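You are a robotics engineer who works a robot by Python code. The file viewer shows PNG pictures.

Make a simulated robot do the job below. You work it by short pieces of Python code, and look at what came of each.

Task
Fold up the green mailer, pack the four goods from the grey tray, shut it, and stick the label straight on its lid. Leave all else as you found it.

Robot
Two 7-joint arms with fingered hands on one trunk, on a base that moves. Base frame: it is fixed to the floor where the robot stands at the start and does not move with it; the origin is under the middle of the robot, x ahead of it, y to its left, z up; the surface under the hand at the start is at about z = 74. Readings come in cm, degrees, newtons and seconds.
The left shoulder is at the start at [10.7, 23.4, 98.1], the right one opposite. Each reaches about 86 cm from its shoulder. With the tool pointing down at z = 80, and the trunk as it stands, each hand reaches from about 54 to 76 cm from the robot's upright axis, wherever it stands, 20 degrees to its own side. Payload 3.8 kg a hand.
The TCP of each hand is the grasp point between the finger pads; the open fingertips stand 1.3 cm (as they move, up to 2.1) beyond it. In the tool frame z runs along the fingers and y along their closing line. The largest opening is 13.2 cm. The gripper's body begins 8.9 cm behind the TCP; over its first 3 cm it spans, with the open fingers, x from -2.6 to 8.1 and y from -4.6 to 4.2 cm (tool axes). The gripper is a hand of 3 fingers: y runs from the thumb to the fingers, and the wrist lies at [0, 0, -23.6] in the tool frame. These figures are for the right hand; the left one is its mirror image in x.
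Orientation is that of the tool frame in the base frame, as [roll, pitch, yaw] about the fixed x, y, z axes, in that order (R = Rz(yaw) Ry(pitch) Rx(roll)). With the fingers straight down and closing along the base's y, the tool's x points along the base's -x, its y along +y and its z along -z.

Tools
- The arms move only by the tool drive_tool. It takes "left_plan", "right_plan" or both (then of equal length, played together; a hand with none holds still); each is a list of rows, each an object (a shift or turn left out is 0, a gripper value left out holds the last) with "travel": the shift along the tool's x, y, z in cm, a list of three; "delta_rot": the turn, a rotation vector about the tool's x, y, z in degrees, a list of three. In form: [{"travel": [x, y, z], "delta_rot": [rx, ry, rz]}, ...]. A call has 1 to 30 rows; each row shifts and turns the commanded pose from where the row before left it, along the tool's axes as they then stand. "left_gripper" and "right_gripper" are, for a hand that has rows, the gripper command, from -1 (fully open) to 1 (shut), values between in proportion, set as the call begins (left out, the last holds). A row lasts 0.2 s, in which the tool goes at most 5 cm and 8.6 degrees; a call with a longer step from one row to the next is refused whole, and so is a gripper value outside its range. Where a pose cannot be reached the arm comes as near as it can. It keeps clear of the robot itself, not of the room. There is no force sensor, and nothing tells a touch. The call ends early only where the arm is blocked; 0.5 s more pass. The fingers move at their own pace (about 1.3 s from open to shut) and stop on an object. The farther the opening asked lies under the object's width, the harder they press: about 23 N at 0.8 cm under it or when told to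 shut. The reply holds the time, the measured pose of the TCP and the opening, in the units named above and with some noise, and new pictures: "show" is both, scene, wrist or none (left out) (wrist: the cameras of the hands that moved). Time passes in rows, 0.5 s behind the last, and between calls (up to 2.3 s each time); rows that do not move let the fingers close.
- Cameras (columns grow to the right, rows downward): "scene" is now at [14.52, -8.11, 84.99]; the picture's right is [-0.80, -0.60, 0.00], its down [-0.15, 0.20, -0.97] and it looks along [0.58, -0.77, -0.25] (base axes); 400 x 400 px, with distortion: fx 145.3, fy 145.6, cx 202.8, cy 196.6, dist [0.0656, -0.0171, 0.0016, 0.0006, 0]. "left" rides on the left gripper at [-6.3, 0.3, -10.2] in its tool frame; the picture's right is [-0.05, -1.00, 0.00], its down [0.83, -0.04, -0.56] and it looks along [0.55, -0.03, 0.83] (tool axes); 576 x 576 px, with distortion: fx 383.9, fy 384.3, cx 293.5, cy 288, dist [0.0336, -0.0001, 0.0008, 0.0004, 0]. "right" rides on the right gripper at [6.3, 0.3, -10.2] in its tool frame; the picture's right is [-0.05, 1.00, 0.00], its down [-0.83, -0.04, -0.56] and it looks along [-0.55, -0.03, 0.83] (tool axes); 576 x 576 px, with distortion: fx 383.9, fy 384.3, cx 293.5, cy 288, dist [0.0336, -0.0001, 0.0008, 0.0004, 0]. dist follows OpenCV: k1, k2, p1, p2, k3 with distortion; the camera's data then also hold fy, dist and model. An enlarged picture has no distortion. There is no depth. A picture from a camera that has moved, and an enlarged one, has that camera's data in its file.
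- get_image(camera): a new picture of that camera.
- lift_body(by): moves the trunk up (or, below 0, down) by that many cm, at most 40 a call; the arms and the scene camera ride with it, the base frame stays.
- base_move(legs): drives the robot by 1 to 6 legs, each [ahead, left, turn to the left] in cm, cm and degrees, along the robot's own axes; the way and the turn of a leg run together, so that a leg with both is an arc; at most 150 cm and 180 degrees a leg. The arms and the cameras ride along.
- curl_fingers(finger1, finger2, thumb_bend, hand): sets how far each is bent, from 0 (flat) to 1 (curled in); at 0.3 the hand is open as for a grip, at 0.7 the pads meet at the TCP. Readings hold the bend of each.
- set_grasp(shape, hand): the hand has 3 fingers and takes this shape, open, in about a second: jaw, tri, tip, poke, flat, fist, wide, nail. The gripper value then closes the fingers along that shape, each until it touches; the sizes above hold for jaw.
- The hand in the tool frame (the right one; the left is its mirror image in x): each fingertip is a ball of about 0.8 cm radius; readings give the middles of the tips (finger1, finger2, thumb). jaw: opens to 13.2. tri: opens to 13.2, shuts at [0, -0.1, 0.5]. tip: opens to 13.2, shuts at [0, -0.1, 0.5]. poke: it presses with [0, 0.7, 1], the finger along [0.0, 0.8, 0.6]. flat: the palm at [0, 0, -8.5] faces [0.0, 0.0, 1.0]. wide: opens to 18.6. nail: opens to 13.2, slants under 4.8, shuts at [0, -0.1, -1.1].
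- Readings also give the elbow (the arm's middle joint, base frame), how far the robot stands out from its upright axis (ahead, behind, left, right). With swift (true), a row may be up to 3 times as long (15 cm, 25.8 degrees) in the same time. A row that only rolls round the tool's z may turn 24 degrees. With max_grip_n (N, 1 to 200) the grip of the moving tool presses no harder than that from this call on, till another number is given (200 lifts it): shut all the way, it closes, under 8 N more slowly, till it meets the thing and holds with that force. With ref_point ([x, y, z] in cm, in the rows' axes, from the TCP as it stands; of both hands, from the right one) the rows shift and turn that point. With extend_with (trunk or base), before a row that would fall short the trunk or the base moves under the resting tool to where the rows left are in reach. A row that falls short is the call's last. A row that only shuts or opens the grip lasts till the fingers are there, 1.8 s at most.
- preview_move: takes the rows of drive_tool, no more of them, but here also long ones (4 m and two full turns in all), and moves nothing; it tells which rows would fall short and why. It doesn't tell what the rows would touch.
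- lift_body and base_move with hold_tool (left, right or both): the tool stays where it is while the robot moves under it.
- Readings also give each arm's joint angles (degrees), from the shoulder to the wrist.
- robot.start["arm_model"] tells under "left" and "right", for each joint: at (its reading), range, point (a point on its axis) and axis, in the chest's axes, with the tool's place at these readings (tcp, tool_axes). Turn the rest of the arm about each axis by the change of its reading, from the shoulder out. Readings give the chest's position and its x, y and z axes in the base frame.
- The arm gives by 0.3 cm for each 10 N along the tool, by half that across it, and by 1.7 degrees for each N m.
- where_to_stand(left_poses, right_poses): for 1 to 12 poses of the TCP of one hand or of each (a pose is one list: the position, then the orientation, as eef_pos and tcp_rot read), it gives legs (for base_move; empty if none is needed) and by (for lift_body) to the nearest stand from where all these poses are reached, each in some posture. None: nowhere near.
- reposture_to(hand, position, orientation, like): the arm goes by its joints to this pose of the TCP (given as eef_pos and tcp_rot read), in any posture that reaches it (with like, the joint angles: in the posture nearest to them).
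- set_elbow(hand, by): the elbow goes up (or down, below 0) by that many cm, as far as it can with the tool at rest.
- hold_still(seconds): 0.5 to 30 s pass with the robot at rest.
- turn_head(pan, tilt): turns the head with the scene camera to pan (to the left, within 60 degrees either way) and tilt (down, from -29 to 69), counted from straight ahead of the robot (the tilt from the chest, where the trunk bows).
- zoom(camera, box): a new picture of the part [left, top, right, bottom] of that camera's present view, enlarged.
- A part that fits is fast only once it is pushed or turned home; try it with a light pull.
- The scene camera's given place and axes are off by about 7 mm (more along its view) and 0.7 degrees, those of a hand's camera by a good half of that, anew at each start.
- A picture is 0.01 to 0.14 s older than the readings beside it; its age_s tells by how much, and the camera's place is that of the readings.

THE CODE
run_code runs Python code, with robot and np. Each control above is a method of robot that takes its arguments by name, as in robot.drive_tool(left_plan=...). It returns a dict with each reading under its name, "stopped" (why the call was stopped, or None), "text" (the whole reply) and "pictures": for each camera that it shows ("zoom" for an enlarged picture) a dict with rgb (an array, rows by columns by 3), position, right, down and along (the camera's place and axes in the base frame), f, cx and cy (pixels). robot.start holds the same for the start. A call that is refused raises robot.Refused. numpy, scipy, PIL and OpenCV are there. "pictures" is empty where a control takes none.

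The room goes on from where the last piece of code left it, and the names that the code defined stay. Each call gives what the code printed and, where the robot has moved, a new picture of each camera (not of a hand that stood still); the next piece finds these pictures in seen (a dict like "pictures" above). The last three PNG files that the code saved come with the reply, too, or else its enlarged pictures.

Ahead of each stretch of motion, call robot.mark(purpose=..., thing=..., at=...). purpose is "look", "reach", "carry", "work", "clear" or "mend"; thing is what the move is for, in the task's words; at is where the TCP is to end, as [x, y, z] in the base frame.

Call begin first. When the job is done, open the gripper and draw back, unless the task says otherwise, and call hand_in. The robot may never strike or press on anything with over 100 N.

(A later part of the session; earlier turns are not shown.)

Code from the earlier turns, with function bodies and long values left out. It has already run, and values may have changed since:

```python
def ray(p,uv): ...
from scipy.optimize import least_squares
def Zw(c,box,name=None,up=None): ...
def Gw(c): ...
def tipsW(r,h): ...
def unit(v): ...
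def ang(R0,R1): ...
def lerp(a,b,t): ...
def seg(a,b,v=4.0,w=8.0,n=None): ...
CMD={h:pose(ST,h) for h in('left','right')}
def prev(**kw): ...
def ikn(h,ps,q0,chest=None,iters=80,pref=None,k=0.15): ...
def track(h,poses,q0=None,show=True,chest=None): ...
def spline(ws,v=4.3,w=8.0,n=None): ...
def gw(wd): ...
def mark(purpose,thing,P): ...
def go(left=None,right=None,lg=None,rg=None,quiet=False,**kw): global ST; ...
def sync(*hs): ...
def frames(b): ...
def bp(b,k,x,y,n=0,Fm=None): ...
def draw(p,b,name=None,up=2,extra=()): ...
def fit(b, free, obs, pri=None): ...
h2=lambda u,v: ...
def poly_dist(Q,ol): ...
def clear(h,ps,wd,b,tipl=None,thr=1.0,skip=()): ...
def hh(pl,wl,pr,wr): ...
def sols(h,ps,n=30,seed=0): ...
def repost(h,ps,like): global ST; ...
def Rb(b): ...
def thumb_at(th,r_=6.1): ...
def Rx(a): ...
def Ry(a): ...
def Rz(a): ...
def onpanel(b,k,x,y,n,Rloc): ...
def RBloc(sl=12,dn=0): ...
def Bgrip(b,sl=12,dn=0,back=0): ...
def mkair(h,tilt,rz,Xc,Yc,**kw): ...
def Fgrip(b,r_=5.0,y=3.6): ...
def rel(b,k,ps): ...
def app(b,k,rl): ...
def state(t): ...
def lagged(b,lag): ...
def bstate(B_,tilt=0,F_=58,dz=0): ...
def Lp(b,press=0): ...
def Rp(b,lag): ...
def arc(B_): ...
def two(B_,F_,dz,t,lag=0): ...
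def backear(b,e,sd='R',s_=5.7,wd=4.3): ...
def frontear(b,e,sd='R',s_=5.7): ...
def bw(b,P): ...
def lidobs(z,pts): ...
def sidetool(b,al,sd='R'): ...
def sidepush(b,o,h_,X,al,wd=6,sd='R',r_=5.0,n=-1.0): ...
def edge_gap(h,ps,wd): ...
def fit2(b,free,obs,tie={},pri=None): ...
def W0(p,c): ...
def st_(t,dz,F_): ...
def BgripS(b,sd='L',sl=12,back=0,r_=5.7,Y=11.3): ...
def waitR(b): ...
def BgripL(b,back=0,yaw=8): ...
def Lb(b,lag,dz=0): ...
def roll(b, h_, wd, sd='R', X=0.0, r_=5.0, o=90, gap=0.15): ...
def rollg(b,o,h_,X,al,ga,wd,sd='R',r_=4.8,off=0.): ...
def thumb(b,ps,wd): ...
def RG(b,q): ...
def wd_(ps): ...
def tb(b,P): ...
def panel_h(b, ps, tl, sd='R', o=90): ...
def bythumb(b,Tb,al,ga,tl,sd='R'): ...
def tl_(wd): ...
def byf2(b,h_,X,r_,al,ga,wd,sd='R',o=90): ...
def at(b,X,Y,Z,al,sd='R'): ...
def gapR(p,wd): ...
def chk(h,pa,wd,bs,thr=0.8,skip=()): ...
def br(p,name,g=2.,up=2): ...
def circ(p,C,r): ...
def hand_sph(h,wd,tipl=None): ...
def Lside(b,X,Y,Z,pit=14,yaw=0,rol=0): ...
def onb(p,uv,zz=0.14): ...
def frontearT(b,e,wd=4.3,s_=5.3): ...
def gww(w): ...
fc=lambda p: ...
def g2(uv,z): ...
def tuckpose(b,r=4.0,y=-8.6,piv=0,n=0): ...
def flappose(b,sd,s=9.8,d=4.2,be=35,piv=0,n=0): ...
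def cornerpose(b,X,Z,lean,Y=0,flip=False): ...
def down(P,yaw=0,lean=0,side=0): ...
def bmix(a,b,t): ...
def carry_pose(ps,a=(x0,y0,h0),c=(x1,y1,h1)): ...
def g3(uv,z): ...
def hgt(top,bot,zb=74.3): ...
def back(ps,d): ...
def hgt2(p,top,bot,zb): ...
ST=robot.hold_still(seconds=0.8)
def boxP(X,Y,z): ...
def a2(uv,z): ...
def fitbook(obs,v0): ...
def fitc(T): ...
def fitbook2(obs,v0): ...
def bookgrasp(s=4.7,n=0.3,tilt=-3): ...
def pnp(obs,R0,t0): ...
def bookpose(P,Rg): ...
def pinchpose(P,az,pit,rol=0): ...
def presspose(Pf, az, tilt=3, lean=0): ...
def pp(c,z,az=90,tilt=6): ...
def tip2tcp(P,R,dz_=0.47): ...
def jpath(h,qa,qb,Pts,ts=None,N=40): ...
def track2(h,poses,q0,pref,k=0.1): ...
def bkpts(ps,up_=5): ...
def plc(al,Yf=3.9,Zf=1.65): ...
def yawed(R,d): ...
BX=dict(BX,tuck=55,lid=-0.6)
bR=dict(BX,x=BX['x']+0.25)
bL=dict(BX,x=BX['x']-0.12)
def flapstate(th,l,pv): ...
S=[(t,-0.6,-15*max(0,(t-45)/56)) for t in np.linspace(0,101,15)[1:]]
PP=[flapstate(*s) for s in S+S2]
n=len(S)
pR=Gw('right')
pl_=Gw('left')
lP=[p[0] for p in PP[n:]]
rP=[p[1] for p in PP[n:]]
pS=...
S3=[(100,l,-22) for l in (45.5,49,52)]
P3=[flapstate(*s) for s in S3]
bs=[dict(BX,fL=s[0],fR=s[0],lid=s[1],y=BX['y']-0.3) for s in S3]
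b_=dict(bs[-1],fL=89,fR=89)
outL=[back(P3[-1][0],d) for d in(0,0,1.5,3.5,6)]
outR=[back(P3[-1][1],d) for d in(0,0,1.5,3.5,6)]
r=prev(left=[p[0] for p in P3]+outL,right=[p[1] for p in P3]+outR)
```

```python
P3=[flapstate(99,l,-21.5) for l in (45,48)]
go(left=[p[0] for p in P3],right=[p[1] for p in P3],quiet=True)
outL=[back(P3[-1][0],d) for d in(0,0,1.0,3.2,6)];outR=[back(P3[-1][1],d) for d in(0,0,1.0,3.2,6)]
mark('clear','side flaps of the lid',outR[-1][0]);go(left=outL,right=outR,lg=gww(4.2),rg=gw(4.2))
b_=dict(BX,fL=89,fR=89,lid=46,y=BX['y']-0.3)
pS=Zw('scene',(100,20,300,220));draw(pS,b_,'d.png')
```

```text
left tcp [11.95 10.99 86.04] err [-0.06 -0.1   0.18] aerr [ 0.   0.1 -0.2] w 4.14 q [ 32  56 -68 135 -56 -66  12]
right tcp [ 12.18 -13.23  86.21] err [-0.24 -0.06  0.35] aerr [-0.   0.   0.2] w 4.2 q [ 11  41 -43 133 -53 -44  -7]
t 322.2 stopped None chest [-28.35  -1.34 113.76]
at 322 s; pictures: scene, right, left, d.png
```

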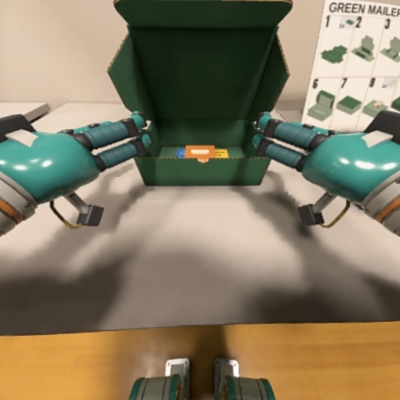

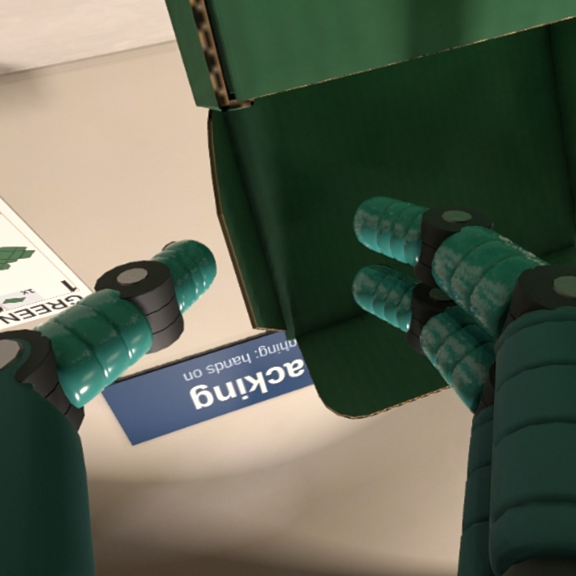

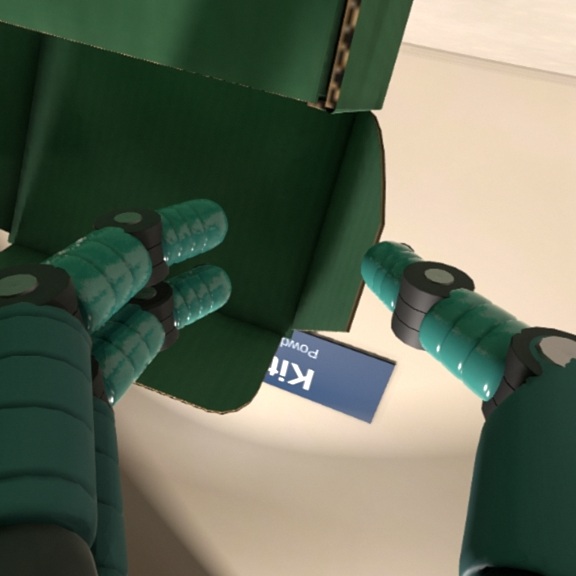

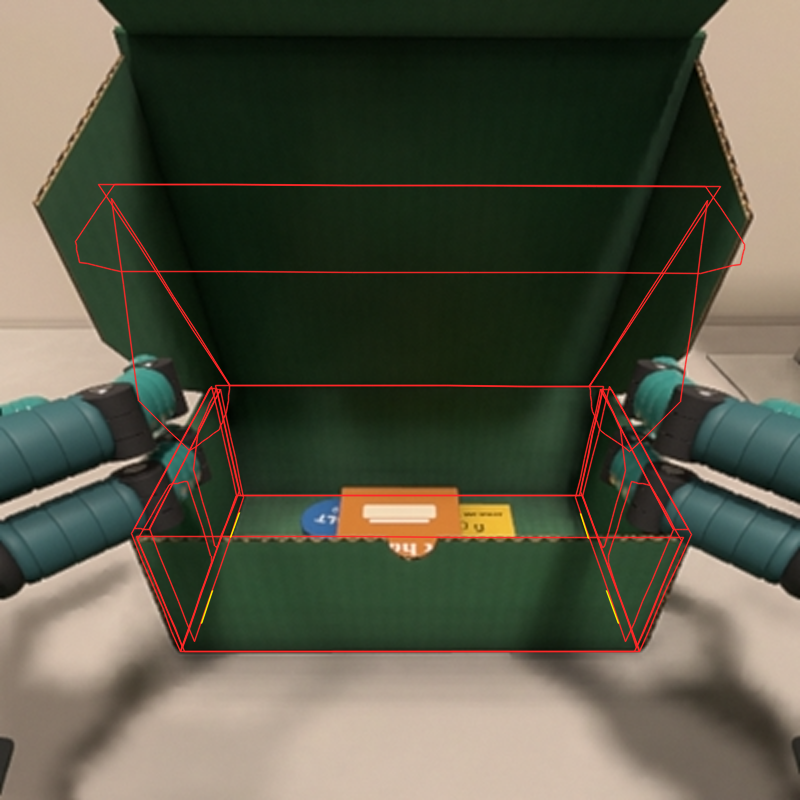

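```python
pR=Gw('right');pl_=Gw('left')
ob=[(pS,h2(35,204),'fL',27.95,17.6),(pS,h2(103,338),'fL',22.2,17.6),(pS,h2(753,216),'fR',27.95,-17.6),(pS,h2(117,28),'lid',30.75,11.3),(pS,h2(706,33),'lid',30.75,-11.3),
 (pS,h2(182,652),'base',-7.95,12.3),(pS,h2(641,652),'base',-7.95,-12.3),
 (pR,(253,327),'fR',27.95,-17.6),(pR,(218,210),'fR',22.2,-17.6),(pl_,(351,331),'fL',27.95,17.6),(pl_,(385,218),'fL',22.2,17.6)]
B2=fit2(dict(BX,lid=20,fL=55,fR=55),['x','y','rz','lid','fL','fR'],ob)
draw(pS,B2,'d.png');draw(pR,B2,'dr.png',up=1.5);draw(pl_,B2,'dl.png',up=1.5)
```

```text
{'x': 20.0, 'y': -1.4, 'rz': 0.1, 'lid': 20.7, 'fL': 54.4, 'fR': 71.7} res [0.09 0.06 0.08 0.18 0.14 0.08 0.09 0.04 0.22 0.17 0.26]
at 322 s; pictures: d.png, dr.png, dl.png
```

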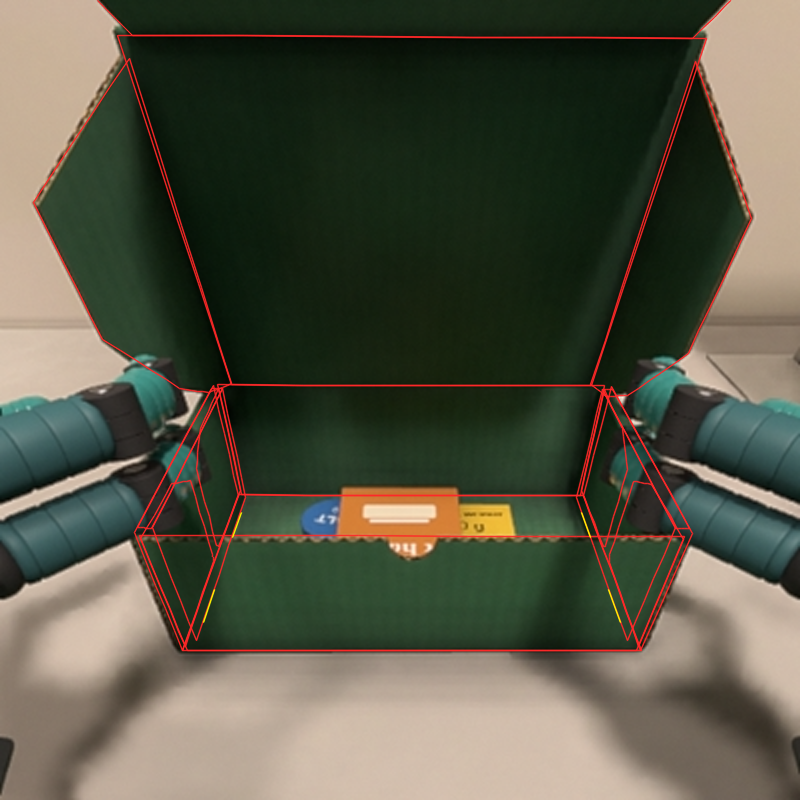

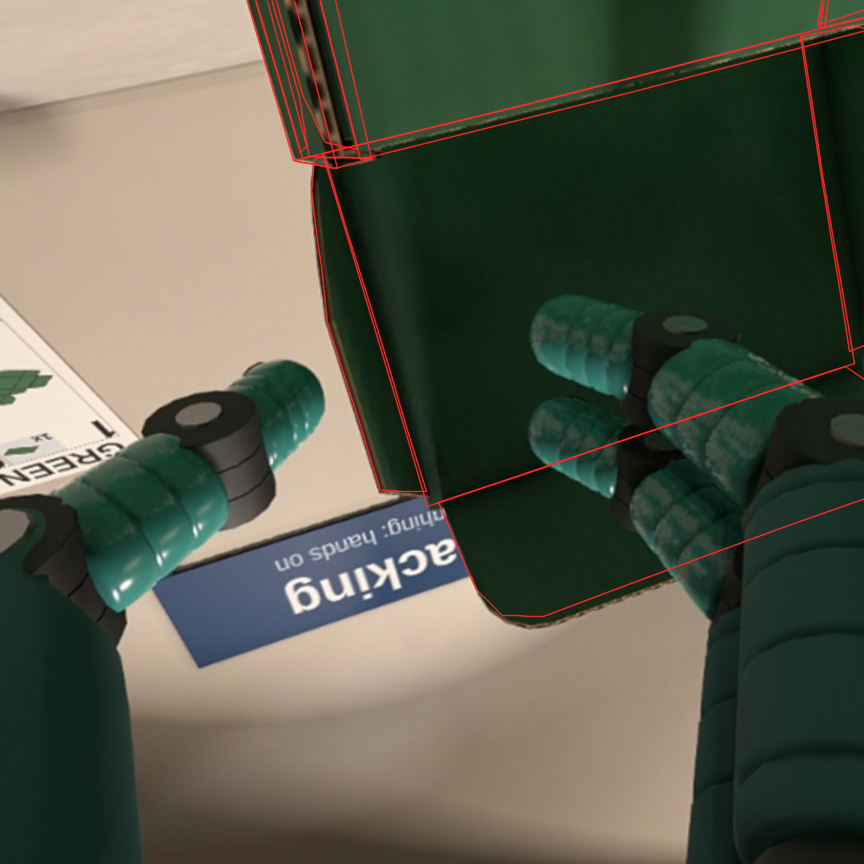

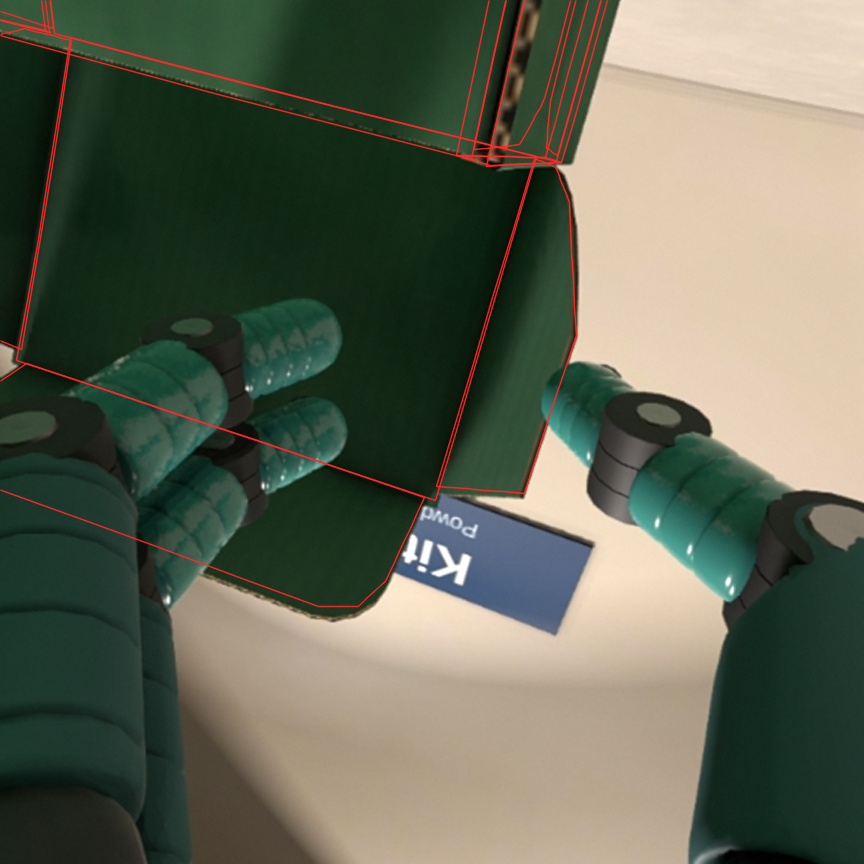

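```python
BX=dict(B2,tuck=53)
bR=dict(BX);bL=dict(BX,y=BX['y']+0.25)
sync()
FR=flappose(bR,'R',s=10.0,d=4.4,be=36,piv=0);FL=flappose(bL,'L',s=10.0,d=4.4,be=36,piv=8)
lP=spline([CMD['left'],(back(FL,5.5)[0],lerp(CMD['left'],FL,0.8)[1]),back(FL,3),FL],n=7);rP=spline([CMD['right'],(back(FR,5.5)[0],lerp(CMD['right'],FR,0.8)[1]),back(FR,3),FR],n=7)
chk('left',lP,3.6,bL,thr=1.2);chk('right',rP,3.6,bR,thr=1.2)
print([round(ang(a[1],b[1]),1) for a,b in zip([CMD['left']]+lP,lP)],[round(ang(a[1],b[1]),1) for a,b in zip([CMD['right']]+rP,rP)])
r=prev(left=lP,right=rP)
if not any('short' in k for k in r):
    mark('mend','side flaps of the lid',FR[0]);go(left=lP,right=rP,lg=gww(3.5),rg=gw(3.5))
    for h,k,b in(('left','fL',bL),('right','fR',bR)): print((tipsW(ST,h)-frames(b)[k][1])@frames(b)[k][0])
```

```text
[np.float64(6.7), np.float64(6.7), np.float64(6.7), np.float64(6.7), np.float64(6.7), np.float64(6.7), np.float64(1.1)] [np.float64(5.5), np.float64(5.7), np.float64(5.7), np.float64(5.7), np.float64(5.7), np.float64(5.7), np.float64(0.2)]
left hand would fall short: row 2, 3, 4 (row 2: joint 4 at its end (1 is at the shoulder); short by 1.0 cm and 3.0 degrees; another posture of the arm reaches the last pose; with extend_with the robot looks for a place from which the rows are in reach)
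right hand would fall short: row 2, 3, 4 (row 2: joint 4 at its end (1 is at the shoulder); short by 0.7 cm and 2.0 degrees; another posture of the arm reaches the last pose; with extend_with the robot looks for a place from which the rows are in reach)
left fingertips at the last pose, as now bent (base frame): [[63.4, -39.0, 87.8], [64.2, -40.4, 89.5], [67.5, -35.5, 90.3]]
right fingertips at the last pose, as now bent (base frame): [[57.5, -60.0, 87.7], [59.0, -59.7, 89.6], [58.4, -65.7, 89.3]]
at 322 s; pictures: scene
```

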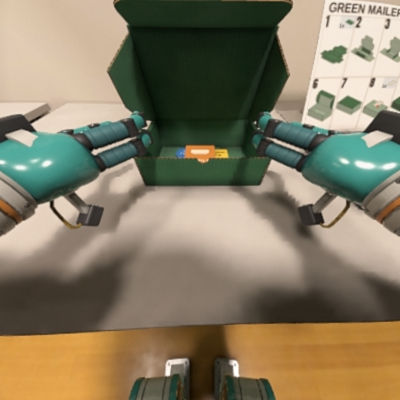

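```python
def appr(h,F):
    C=CMD[h];a=back(F,4.2)[0]
    return spline([C,((C[0]+a)/2+[0.8,0,-0.6],lerp(C,F,0.25)[1]),(a,lerp(C,F,0.6)[1]),(back(F,2.2)[0],lerp(C,F,0.85)[1]),F],n=8)
lP=appr('left',FL);rP=appr('right',FR)
chk('left',lP,3.6,bL,thr=1.0);chk('right',rP,3.6,bR,thr=1.0)
r=prev(left=lP,right=rP)
if not any('short' in k for k in r):
    mark('mend','side flaps of the lid',FR[0]);go(left=lP,right=rP,lg=gww(3.5),rg=gw(3.5))
    for h,k,b in(('left','fL',bL),('right','fR',bR)): print((tipsW(ST,h)-frames(b)[k][1])@frames(b)[k][0])
```

```text
every row is in reach
left fingertips at the last pose, as now bent (base frame): [[63.4, -39.1, 87.7], [64.2, -40.4, 89.5], [67.5, -35.5, 90.3]]
right fingertips at the last pose, as now bent (base frame): [[57.5, -60.0, 87.7], [59.0, -59.7, 89.6], [58.4, -65.7, 89.4]]
left tcp [21.6  12.37 89.88] err [ 0.13 -0.16  0.09] aerr [-0.1 -0.2  0.3] w 3.46 q [ 70  68 -67 135  16 -68 -28]
right tcp [ 20.91 -13.73  89.43] err [-0.04  0.23 -0.16] aerr [-0.1  0.2 -0.4] w 3.49 q [ 50  50 -42 134  14 -81 -38]
t 324.3 stopped None chest [-28.36  -1.34 113.8 ]
[[23.96 15.73  2.46]
 [25.45 13.86  2.52]
 [25.26 15.37 -2.53]]
[[ 24.1  -16.25   2.75]
 [ 25.45 -14.31   2.74]
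 [ 24.88 -15.42  -2.32]]
at 324 s; pictures: scene, right, left
```

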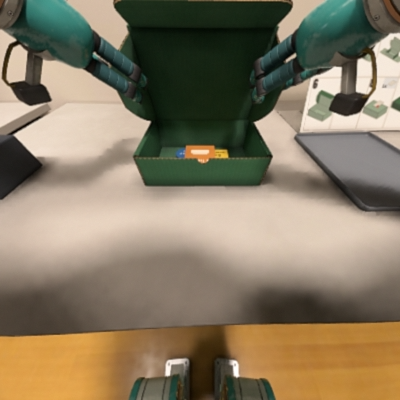

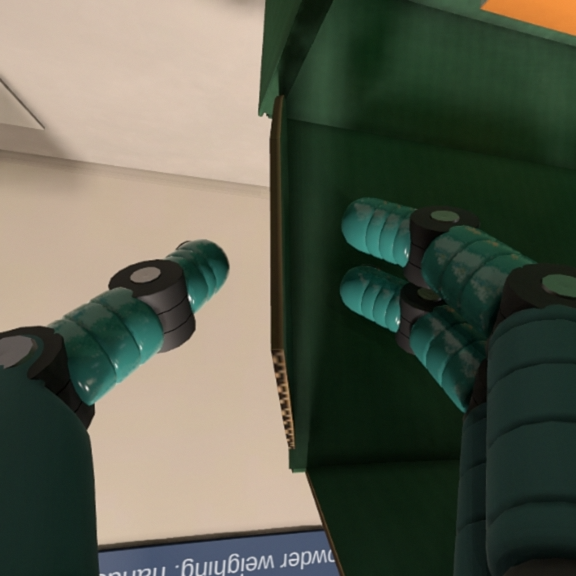

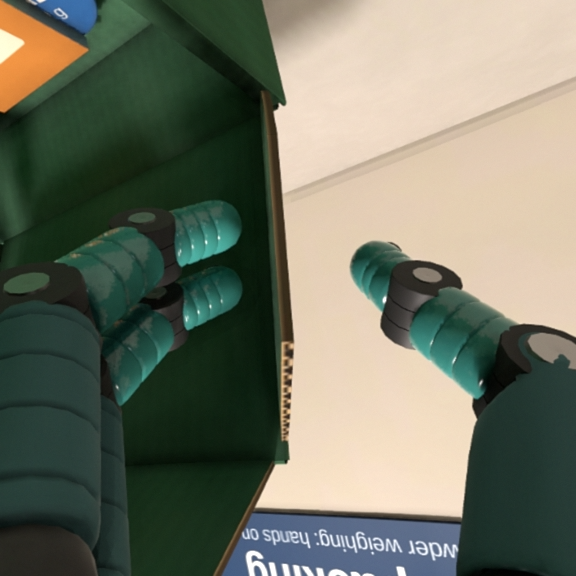

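```python
go(left=[CMD['left']],right=[CMD['right']],lg=1,rg=1,quiet=True)
def fs2(tl,tr,l,pl,pr_):
    return [flappose(dict(bL,fL=tl,lid=l),'L',s=10.0,d=4.4,be=36,piv=pl),flappose(dict(bR,fR=tr,lid=l),'R',s=10.0,d=4.4,be=36,piv=pr_)]
K=np.array([[54.4,71.7,20.7,8,0],[60,74,17,5,-2],[72,80,15,-1,-7],[86,90,14.5,-9,-13],[100,100,16,-17,-18]])
S=[np.array([np.interp(t,range(len(K)),K[:,j]) for j in range(5)]) for t in np.linspace(0,4,7)[1:]]
S2=[[100,100,l,-17-4.5*min(1,(l-16)/15),-18-3.5*min(1,(l-16)/15)] for l in np.linspace(16,48,7)[1:]]
PP=[fs2(*s) for s in S+S2];bs=[dict(BX,fL=s[0],fR=s[1],lid=s[2]) for s in S+S2]
chk('left',[p[0] for p in PP],0.2,bs,thr=1.3,skip=('fL',));chk('right',[p[1] for p in PP],0.2,bs,thr=1.3,skip=('fR',))
r=prev(left=[p[0] for p in PP],right=[p[1] for p in PP]);n=len(S)
if not any('short' in k for k in r):
    mark('work','side flaps of the lid',PP[n-1][1][0]);go(left=[p[0] for p in PP[:n]],right=[p[1] for p in PP[:n]])
    pS=Zw('scene',(100,20,300,220));draw(pS,bs[n-1],'d.png')
```

```text
every row is in reach
left fingertips at the last pose, as now bent (base frame): [[60.9, -40.7, 84.1], [61.2, -40.6, 86.5], [61.6, -39.3, 85.1]]
right fingertips at the last pose, as now bent (base frame): [[55.8, -59.2, 83.8], [56.1, -59.6, 86.2], [55.8, -60.8, 84.8]]
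left tcp [21.6   9.3  90.15] err [0.15 0.09 0.03] aerr [-0.1  0.   0.5] w 0.05 q [ 66  57 -58 133  18 -80   2]
right tcp [ 21.56 -11.89  89.87] err [ 0.07 -0.07 -0.25] aerr [-0.3 -0.  -0.7] w 0.09 q [ 48  42 -36 132  14 -84 -22]
t 328.2 stopped None chest [-28.33  -1.28 113.79]
at 328 s; pictures: scene, right, left, d.png
```

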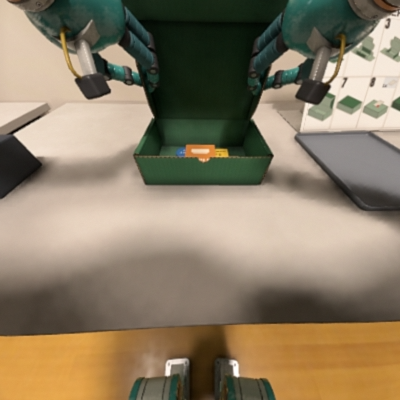

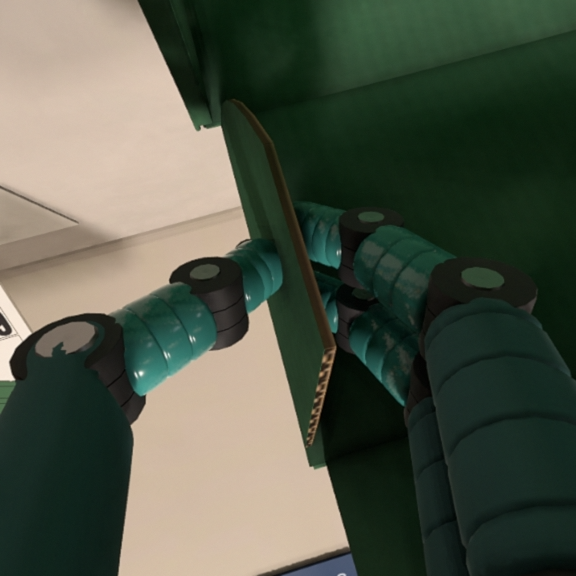

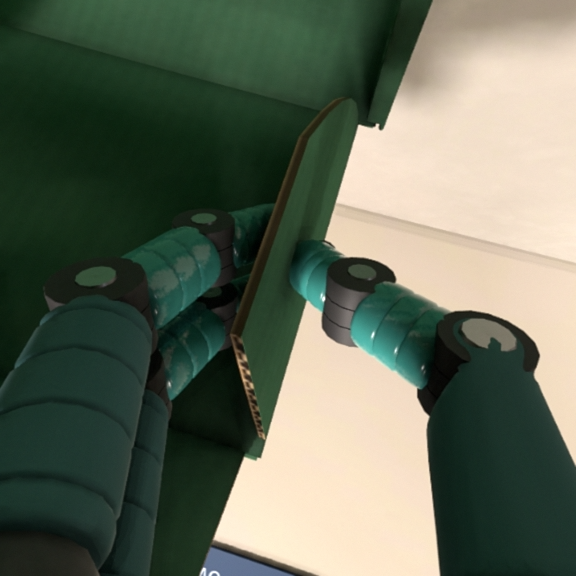

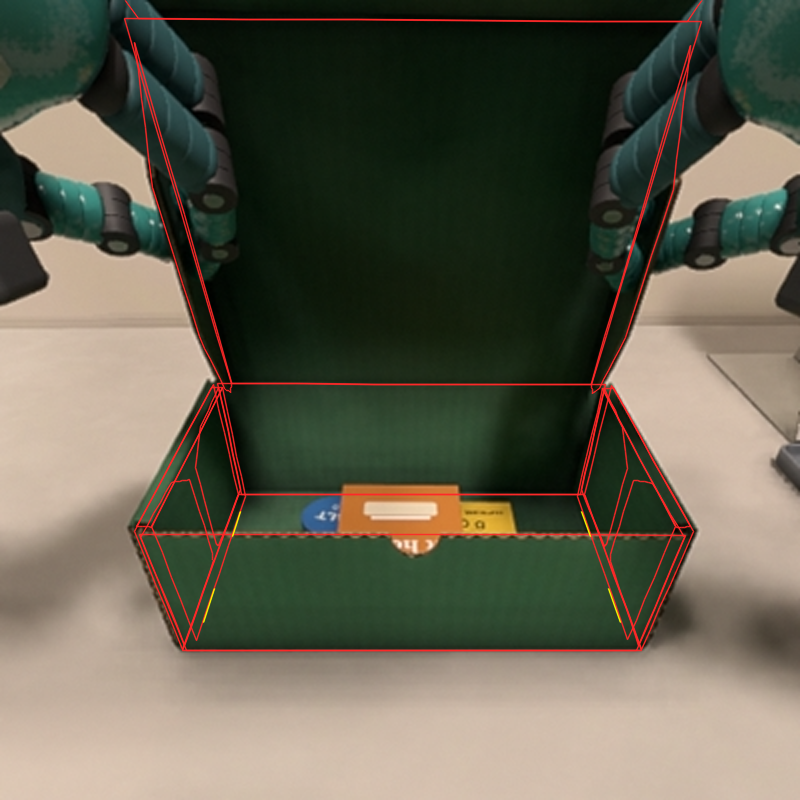

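```python
S2=[[t,t,l,-17-3*min(1,(l-16)/15),-18-2*min(1,(l-16)/15)] for l,t in zip(np.linspace(16,48,7)[1:],(100,100,99,97,94,92))]
P2=[fs2(*s) for s in S2]
def cornergrasp(b,r=4.3,wd=6.2,Y=3.5,gA=0.0,gB=0.0):
    Fm=frames(b);A=bp(b,'tuck',30.75+r,Y,-0.85-gA,Fm);ch=wd+1.67
    Rl,tl=Fm['lid'];a=Rl.T@(A-tl);nB=-0.98-gB
    xB=a[0]-np.sqrt(ch**2-(a[2]-nB)**2);B=Rl@np.array([xB,Y,nB])+tl
    y=(A-B)/ch;x=-Rb(b)[:,1];z=np.cross(x,y)
    R=np.c_[x,y,z];return (A-R@np.array([0,wd/2+0.82,0.53]),R),xB-15.3
for l,t in((48,53),(49,70),(51,90),(55,105),(62,106),(70,104)):
    b=dict(BX,lid=l,tuck=t,fL=89,fR=89);ps,s=cornergrasp(b)
    q,e=ikn('right',ps,[100,35,-80,100,70,-80,-90])
    print(l,t,'s',round(s,1),tb(BX,ps[0])[0],np.round(ps[1][:,2],2),np.round(q).astype(int),round(e,1),clear('right',ps,6.2,b,thr=1.0),'tip',tb(BX,bp(b,'tuck',37.5,0))[0])
b=dict(BX,lid=48,tuck=53,fL=89,fR=89);CG,_=cornergrasp(b,gA=0.6,gB=0.1)
print(hh(P2[-1][0],0.2,CG,6.2))
LS=at(BX,10.3,6,5.5,45,'L');print(clear('left',LS,0,b,thr=2),hh(LS,0,CG,6.2),np.round(ikn('left',LS,[70,45,-45,80,90,-70,-50])[0]))
```

```text
48 53 s 11.9 [-3.45  3.5  17.73] [-0.24 -0.   -0.97] [ 117   28  -91   73  118  -84 -115] 0.0 {'lid': (0.1, 'thdist-'), 'tuck': (-0.1, 'f1dist-')} tip [-9.66  0.   16.93]
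49 70 s 11.4 [-3.44  3.5  16.74] [-0.1  -0.   -0.99] [ 114   31  -87   83  106  -81 -107] 0.0 {'lid': (0.1, 'thdist-'), 'tuck': (-0.1, 'f1dist-')} tip [-9.18 -0.   14.73]
51 90 s 10.5 [-3.09  3.5  15.34] [ 0.03  0.   -1.  ] [ 110   31  -83   89   94  -81 -100] 0.0 {'lid': (0.1, 'thdist-'), 'tuck': (-0.1, 'f1dist-')} tip [-7.95  0.   12.3 ]
55 105 s 9.4 [-2.76  3.5  13.85] [ 0.11  0.   -0.99] [107  31 -82  93  85 -81 -96] 0.0 {'lid': (0.1, 'thdist-'), 'tuck': (-0.1, 'f2dist-')} tip [-6.72 -0.   10.31]
62 106 s 9.3 [-3.4   3.5  12.43] [ 0.23  0.   -0.97] [105  31 -83 100  75 -81 -88] 0.0 {'lid': (0.1, 'thdist-'), 'tuck': (-0.1, 'f2dist-')} tip [-6.85 -0.    8.44]
70 104 s 9.5 [-4.14  3.5  10.82] [ 0.36  0.   -0.93] [104  31 -86 106  64 -81 -78] 0.0 {'F': (0.9, 'f2dist+'), 'lid': (0.1, 'thdist-'), 'tuck': (-0.1, 'f1dist-')} tip [-7.09 -0.    6.37]
(5.3, 'f1prox', 'f2dist')
{'B': (-0.0, 'f2dist-'), 'lid': (-0.0, 'f2dist-'), 'eBL': (1.2, 'thprox-'), 'fL': (1.0, 'cam-'), 'oL': (1.3, 'thprox-'), 'sL': (1.7, 'thprox+'), 'iL': (1.7, 'thprox+')} (8.7, 'cam', 'thdist') [ 70.  36. -41.  58.  99. -69. -71.]
at 328 s; pictures: none, as the robot has not moved
```

```python
lP=[p[0] for p in P2];rP=[p[1] for p in P2]
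r=prev(left=lP,right=rP)
if not any('short' in k for k in r):
    mark('work','lid of the mailer',rP[-1][0]);go(left=lP,right=rP)
F=CMD['right'];b=dict(BX,lid=47,tuck=53,fL=92,fR=89)
CG,_=cornergrasp(b,Y=3.0,gA=0.6,gB=0.1);CH=back(CG,2.5)
def B3(X,Y,Z): return bp(BX,'base',X,Y,Z)
path=[F,F]+spline([F,back(F,4.2),(B3(-7.0,-18,12.5),lerp(F,CG,0.08)[1]),(B3(-3.0,-20,18),lerp(F,CG,0.35)[1]),(B3(-2.5,-12,23),lerp(F,CG,0.68)[1]),(B3(-2.7,-1,22.3),lerp(F,CG,0.93)[1]),CH],4.2,8)
chk('right',path[2:],6.2,b,thr=1.2);print(len(path),min(hh(CMD['left'],0.2,p,6.2) for p in path))
print(np.round(track('right',path,show=False)[::2]).astype(int))
r=prev(right=path+[CG])
pS=Zw('scene',(100,20,300,220));draw(pS,b,'d.png')
```

```text
every row is in reach
left fingertips at the last pose, as now bent (base frame): [[60.9, -40.1, 84.0], [61.2, -40.1, 86.4], [61.6, -38.8, 85.1]]
right fingertips at the last pose, as now bent (base frame): [[55.6, -59.8, 83.7], [55.9, -59.9, 86.1], [55.7, -61.2, 84.8]]
left tcp [18.1   9.8  85.27] err [ 0.25 -0.01  0.04] aerr [ 0.1 -0.   0.3] w 0.0 q [ 44  56 -70 127 -47 -62  12]
right tcp [ 18.02 -12.38  84.89] err [ 0.13  0.05 -0.34] aerr [-0.  -0.1 -0.3] w 0.04 q [ 22  43 -44 126 -44 -43 -10]
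t 330.0 stopped None chest [-28.37  -1.3  113.81]
18 (7.8, 'f1prox', 'f2dist')
[[  22   43  -44  126  -43  -43  -10]
 [  16   46  -44  132  -47  -44  -10]
 [  14   70  -36  139  -28  -36  -10]
 [  36   89  -44  138    5  -27  -21]
 [  73   96  -70  133   60  -23  -64]
 [  89   89  -72  126   92  -42  -91]
 [  99   75  -72  116  102  -62  -98]
 [ 106   59  -75  102  108  -76 -103]
 [ 116   40  -85   81  117  -85 -112]]
every row is in reach
right fingertips at the last pose, as now bent (base frame): [[56.7, -47.6, 91.9], [57.3, -45.3, 91.9], [58.3, -46.8, 91.7]]
at 330 s; pictures: scene, right, left, d.png
```

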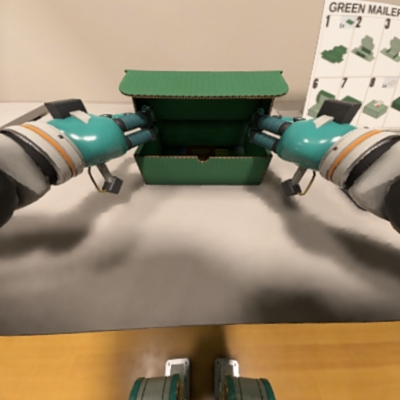

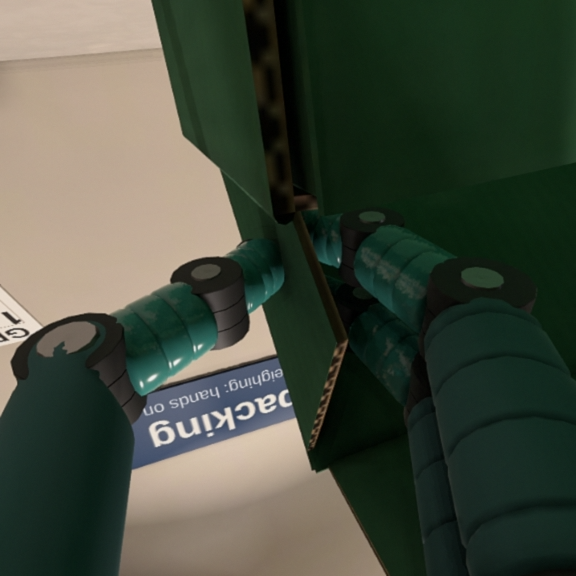

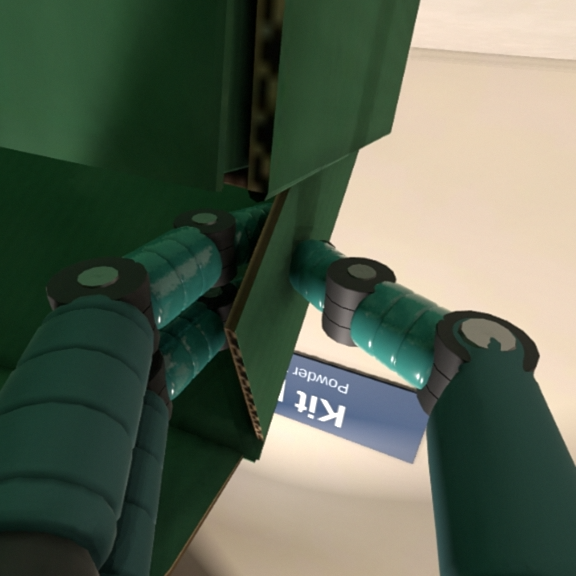

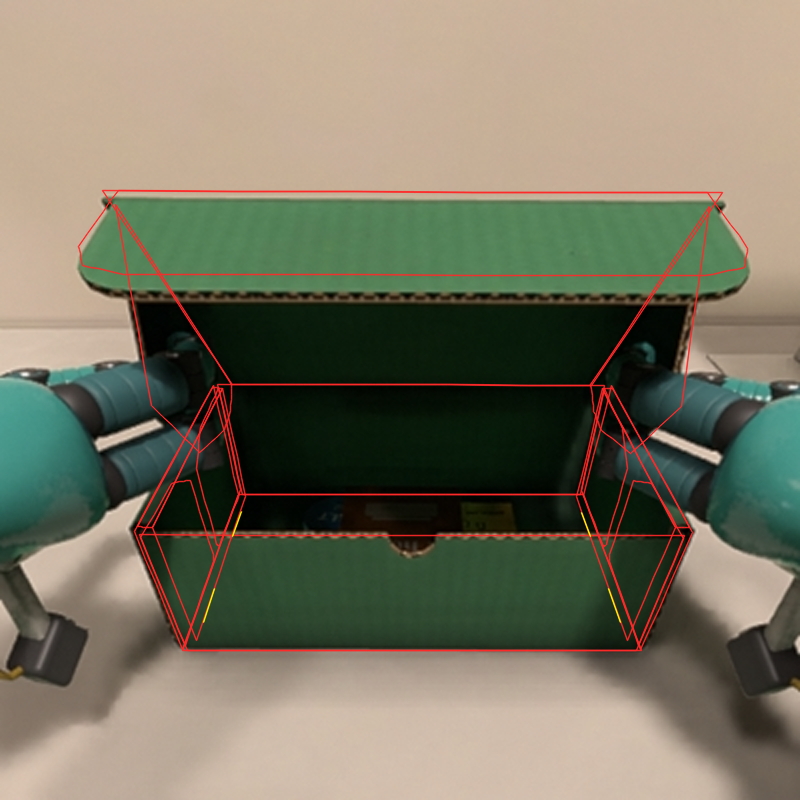

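```python
b=dict(BX,lid=49.5,tuck=55,fL=92,fR=89)
chk('right',path[2:],6.2,b,thr=1.0)
mark('reach','lid of the mailer',CG[0]);go(right=path,rg=gw(6.2))
pS=Zw('scene',(100,20,300,220));draw(pS,b,'d.png');pR=Gw('right');draw(pR,b,'dr.png',up=1.5)
```

```text
right tcp [17.37  1.61 94.58] err [ 0.05  0.05 -0.34] aerr [ 0.1 -0.1 -0.2] w 6.2 q [ 115   27  -84   67  117  -93 -117]
t 335.3 stopped None chest [-28.56  -1.36 113.82]
at 335 s; pictures: scene, right, d.png, dr.png
```

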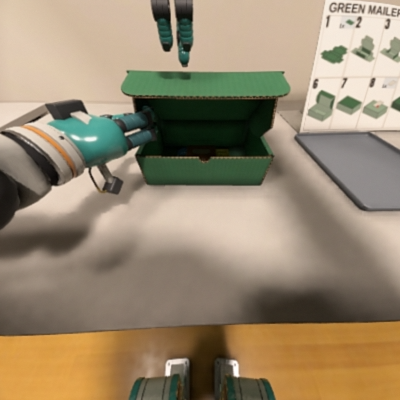

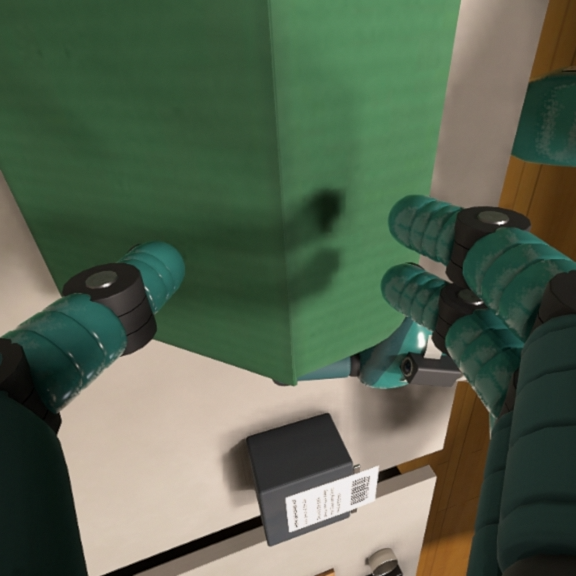

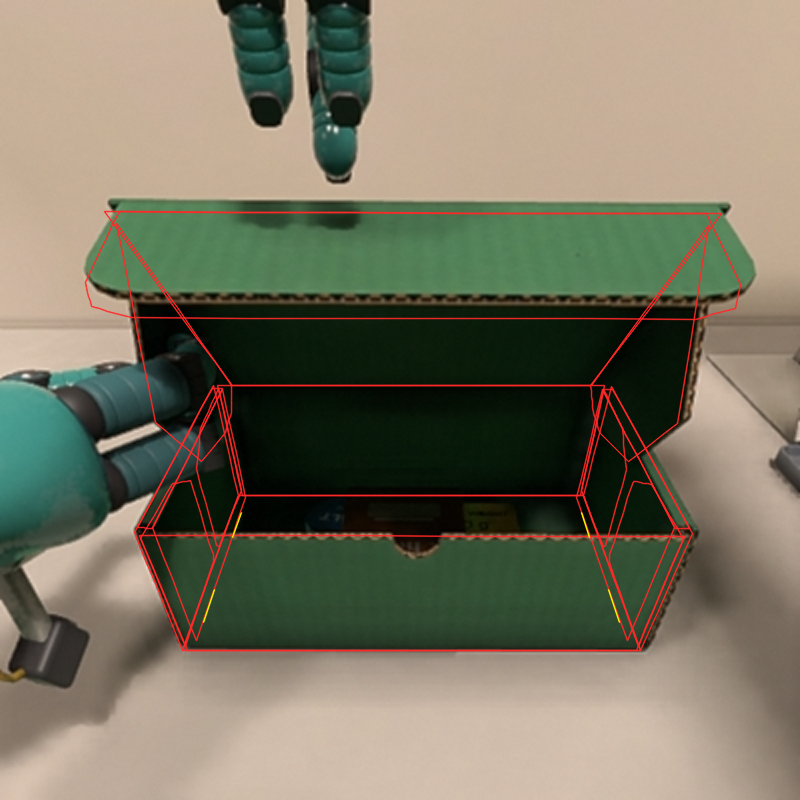

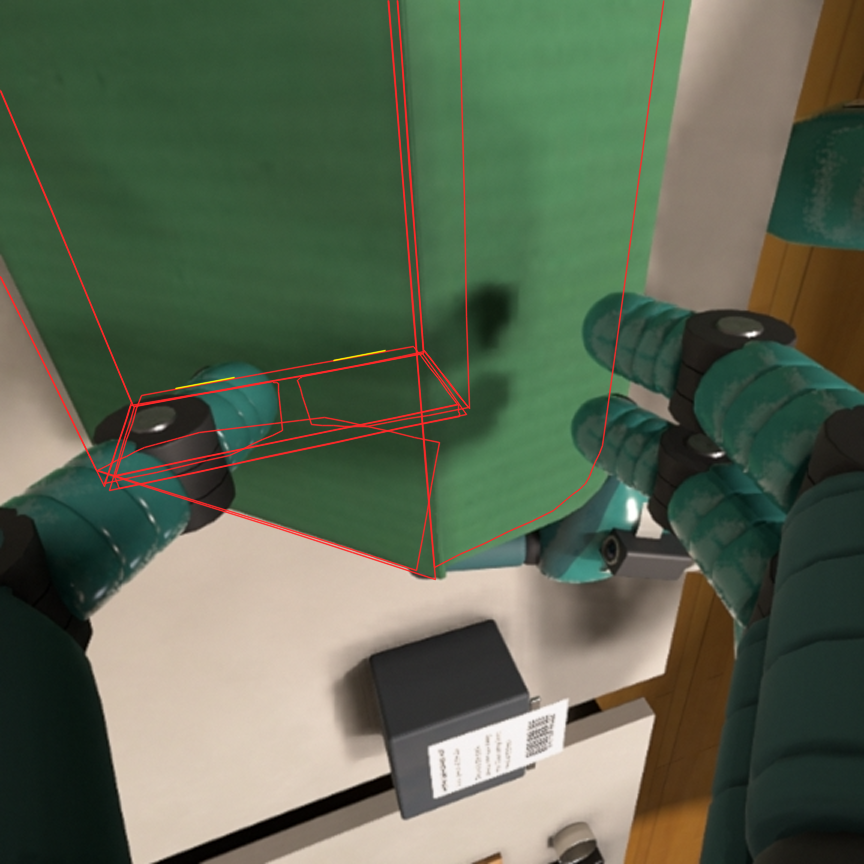

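```python
def fit3(b,free,obs,lobs=(),extra=None,pri={}):
    ex=dict(extra or {})
    def mk(v):
        bb=dict(b);bb.update(zip(free,[float(x) for x in v[:len(free)]]));return bb,dict(zip(ex,v[len(free):]))
    def rs(v):
        bb,e=mk(v);Fm=frames(bb);o=[]
        for p,uv,k,x,y,n in obs: o+=list(np.cross(ray(p,uv)[0],bp(bb,k,x,y,n,Fm)-p['position']))
        for p,uv,k,x,n in lobs:
            x=e.get(x,x);A=bp(bb,k,x,0,n,Fm);d=bp(bb,k,x,1,n,Fm)-A;nn=np.cross(ray(p,uv)[0],d);o.append(nn@(A-p['position'])/np.linalg.norm(nn))
        return np.array(o+[(bb[k]-b[k])*pri.get(k,0.003) for k in free])
    so=least_squares(rs,[b[k] for k in free]+list(ex.values()));bb,e=mk(so.x);m=3*len(obs)
    print({k:round(bb[k],2) for k in free},e,'res',np.linalg.norm(so.fun[:m].reshape(-1,3),axis=1),so.fun[m:m+len(lobs)]);return bb
ob=[(pS,h2(108,202),'lid',30.85,11.3,-0.14),(pS,h2(731,205),'lid',30.85,-11.3,-0.14),(pS,h2(184,652),'base',-8.05,12.3,-0.14),(pS,h2(647,652),'base',-8.05,-12.3,-0.14),(pR,(294,385),'lid',30.85,11.3,-0.14)]
lo=[(pS,h2(200,293),'tuck','L',-0.14),(pS,h2(650,295),'tuck','L',-0.14),(pR,(459,2),'tuck','L',-0.14),(pR,(432,194),'tuck','L',-0.14),(pR,(270,2),'lid',30.85,-0.14),(pR,(283,200),'lid',30.85,-0.14),(pS,h2(300,536),'F',-15.25,0),(pS,h2(560,537),'F',-15.25,0)]
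B3_=fit3(b,['x','y','rz','lid','tuck','F'],ob,lo,{'L':37.5})
draw(pS,B3_,'d.png');draw(pR,B3_,'dr.png',up=1.5)
pLab=Zw('right',(230,400,400,570),'lab.png')
```

```text
{'x': 19.8, 'y': -1.67, 'rz': 0.15, 'lid': 49.32, 'tuck': 50.65, 'F': 88.7} {'L': np.float64(37.47547111111185)} res [0.1  0.06 0.23 0.2  0.04] [-0.01  0.01 -0.07  0.07  0.14  0.12 -0.02  0.02]
at 335 s; pictures: d.png, dr.png, lab.png
```

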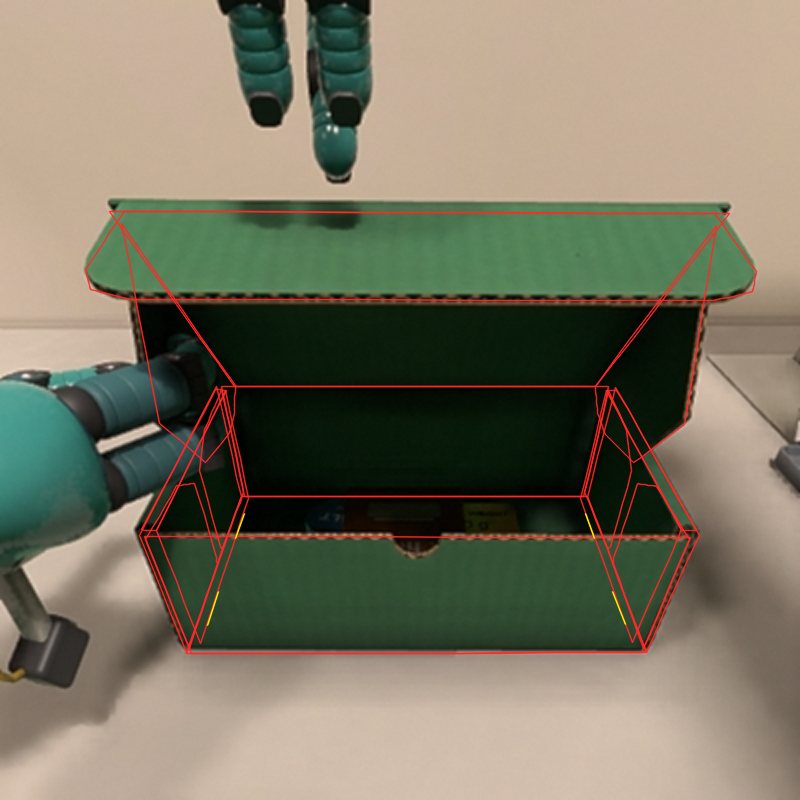

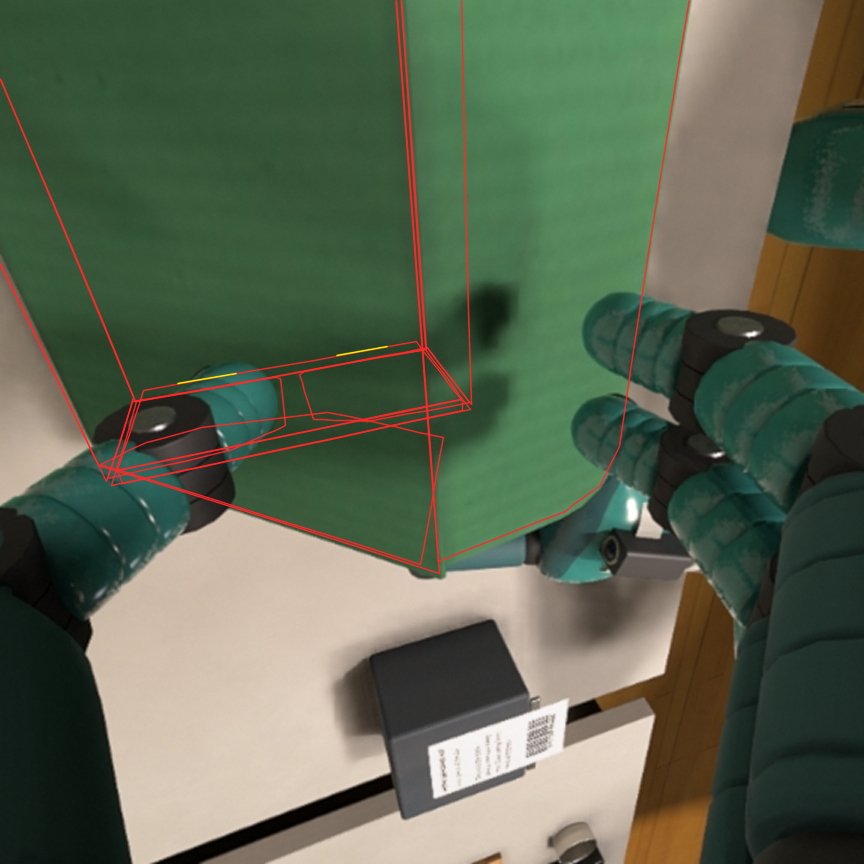

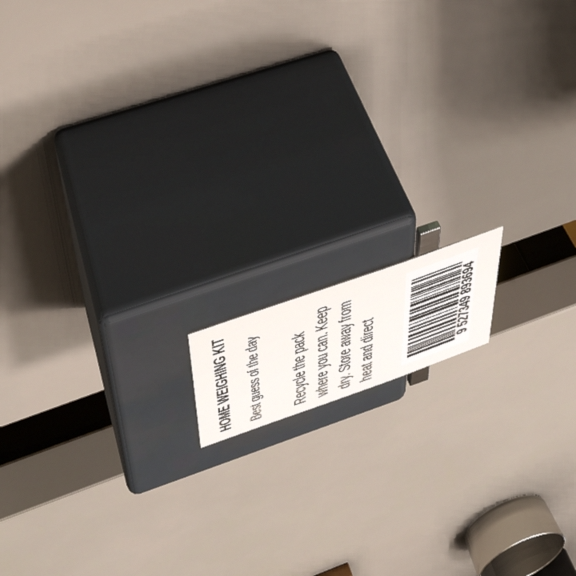

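```python
BX=dict(B3_,x=19.85,y=-1.6,fL=89,fR=89)
sync('right')
CG,s_=cornergrasp(BX,Y=3.0,gA=0.35,gB=0.0);print(s_)
rP=seg(CMD['right'],CG,n=4)
r=prev(right=rP)
if not any('short' in k for k in r):
    mark('reach','lid of the mailer',CG[0]);go(right=rP)
    Fm=frames(BX);T=tipsW(ST,'right');print((T[2]-Fm['lid'][1])@Fm['lid'][0],(T[:2]-Fm['tuck'][1])@Fm['tuck'][0])
F=CMD['left'];LS=at(BX,10.35,7.6,4.0,45,'L');LS0=at(BX,11.6,8.2,4.3,45,'L')
path=[F,F]+spline([F,back(F,4.2),(B3(-6.5,18,12),lerp(F,LS,0.08)[1]),(B3(0,21,12),lerp(F,LS,0.45)[1]),(B3(8.5,19,9),lerp(F,LS,0.85)[1]),(B3(12,14,6),LS[1]),LS0],4.2,8)
chk('left',path[2:],4.2,BX,thr=1.3);print(len(path),min(hh(p,4.2,CG,6.2) for p in path),clear('left',LS,4.2,BX,thr=1.5))
print(np.round(track('left',path,show=False)[::2]).astype(int))
r=prev(left=path+[LS])
```

```text
12.077616035892355
every row is in reach
right fingertips at the last pose, as now bent (base frame): [[53.0, -46.9, 92.4], [53.7, -44.6, 92.4], [60.7, -47.6, 90.5]]
right tcp [16.28  1.57 91.92] err [ 0.19  0.18 -0.02] aerr [ 0.  -0.1 -0.1] w 6.2 q [ 113   28  -85   73  114  -89 -114]
t 336.7 stopped None chest [-28.43  -1.29 113.75]
[27.3   3.19 -1.31] [[34.83  2.02 -1.09]
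 [34.82  4.42 -1.02]]
0 [-5.8 12.6 11.5] {'fL': (1.0, 'f2dist+')}
13 [11.6  8.2  4.3] {'B': (1.3, 'f2dist-'), 'table': (1.3, 'thdist')}
16 (4.6, 'f1prox', 'f2dist') {'B': (0.0, 'f2dist-'), 'lid': (0.0, 'f2dist-'), 'eBL': (1.4, 'thmid-'), 'table': (1.0, 'thdist')}
[[  44   57  -72  127  -48  -63   12]
 [  40   60  -73  133  -52  -65   12]
 [  39   78  -68  139  -41  -52   23]
 [  50   87  -67  135  -16  -33   25]
 [  78   88  -87  122   23  -14    7]
 [ 119   72 -136  103   33   13   22]
 [ 103   64 -114   77  -11   38   72]
 [  94   46 -104   50  -16   56   81]]
every row is in reach
left fingertips at the last pose, as now bent (base frame): [[70.7, -46.5, 78.3], [73.0, -47.1, 78.3], [72.1, -45.7, 77.4]]
at 337 s; pictures: scene, right
```

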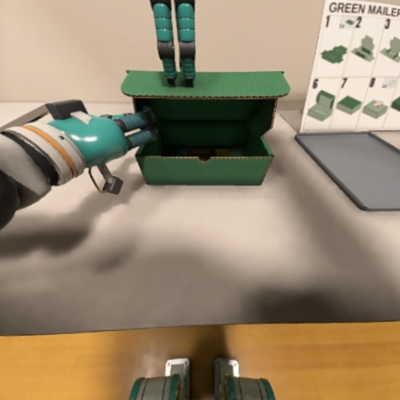

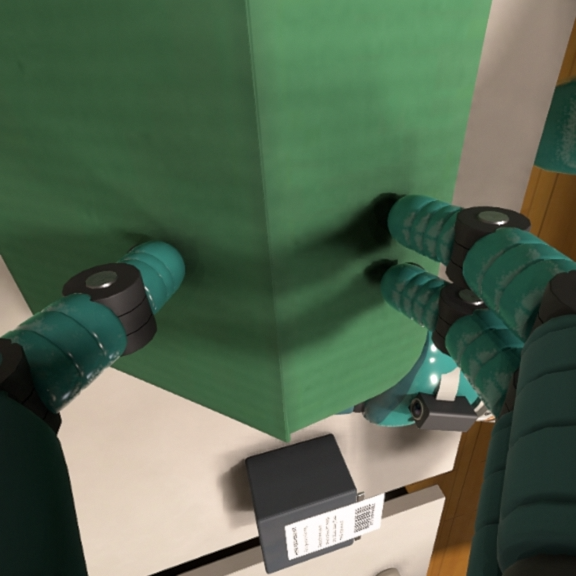

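```python
Rm1=(F[0],Ry(-38)@at(BX,0,0,0,72,'L')[1]);Rm2=(F[0],Ry(-8)@at(BX,0,0,0,62,'L')[1])
path=[F,F]+spline([F,back(F,4.2),(B3(-6.3,18,12),lerp(F,Rm1,0.25)[1]),(B3(-0.5,21,11.5),Rm1[1]),(B3(8,20,8.5),Rm2[1]),(B3(12,14.5,5.8),lerp(Rm2,LS,0.7)[1]),LS0],4.2,8)
chk('left',path[2:],4.2,BX,thr=1.3);print(len(path),min(hh(p,4.2,CG,6.2) for p in path))
print(np.round(track('left',path,show=False)[::2]).astype(int))
r=prev(left=path+[LS])
```

```text
0 [-5.9 12.7 11.5] {'fL': (1.0, 'f2dist+')}
13 [11.6  8.2  4.3] {'B': (1.3, 'f2dist-'), 'table': (1.3, 'thdist')}
16 (4.6, 'f1prox', 'f2dist')
[[ 44  57 -72 127 -48 -63  12]
 [ 40  60 -73 133 -52 -65  12]
 [ 42  77 -67 142 -28 -57  14]
 [ 55  84 -66 139   7 -48   6]
 [ 73  84 -73 127  47 -41 -14]
 [ 83  77 -78 106  89 -41 -46]
 [ 83  62 -75  76 115 -55 -71]
 [ 78  45 -61  54 117 -64 -80]]
every row is in reach
left fingertips at the last pose, as now bent (base frame): [[70.7, -46.5, 78.2], [73.0, -47.1, 78.3], [72.1, -45.7, 77.4]]
at 337 s; pictures: scene
```

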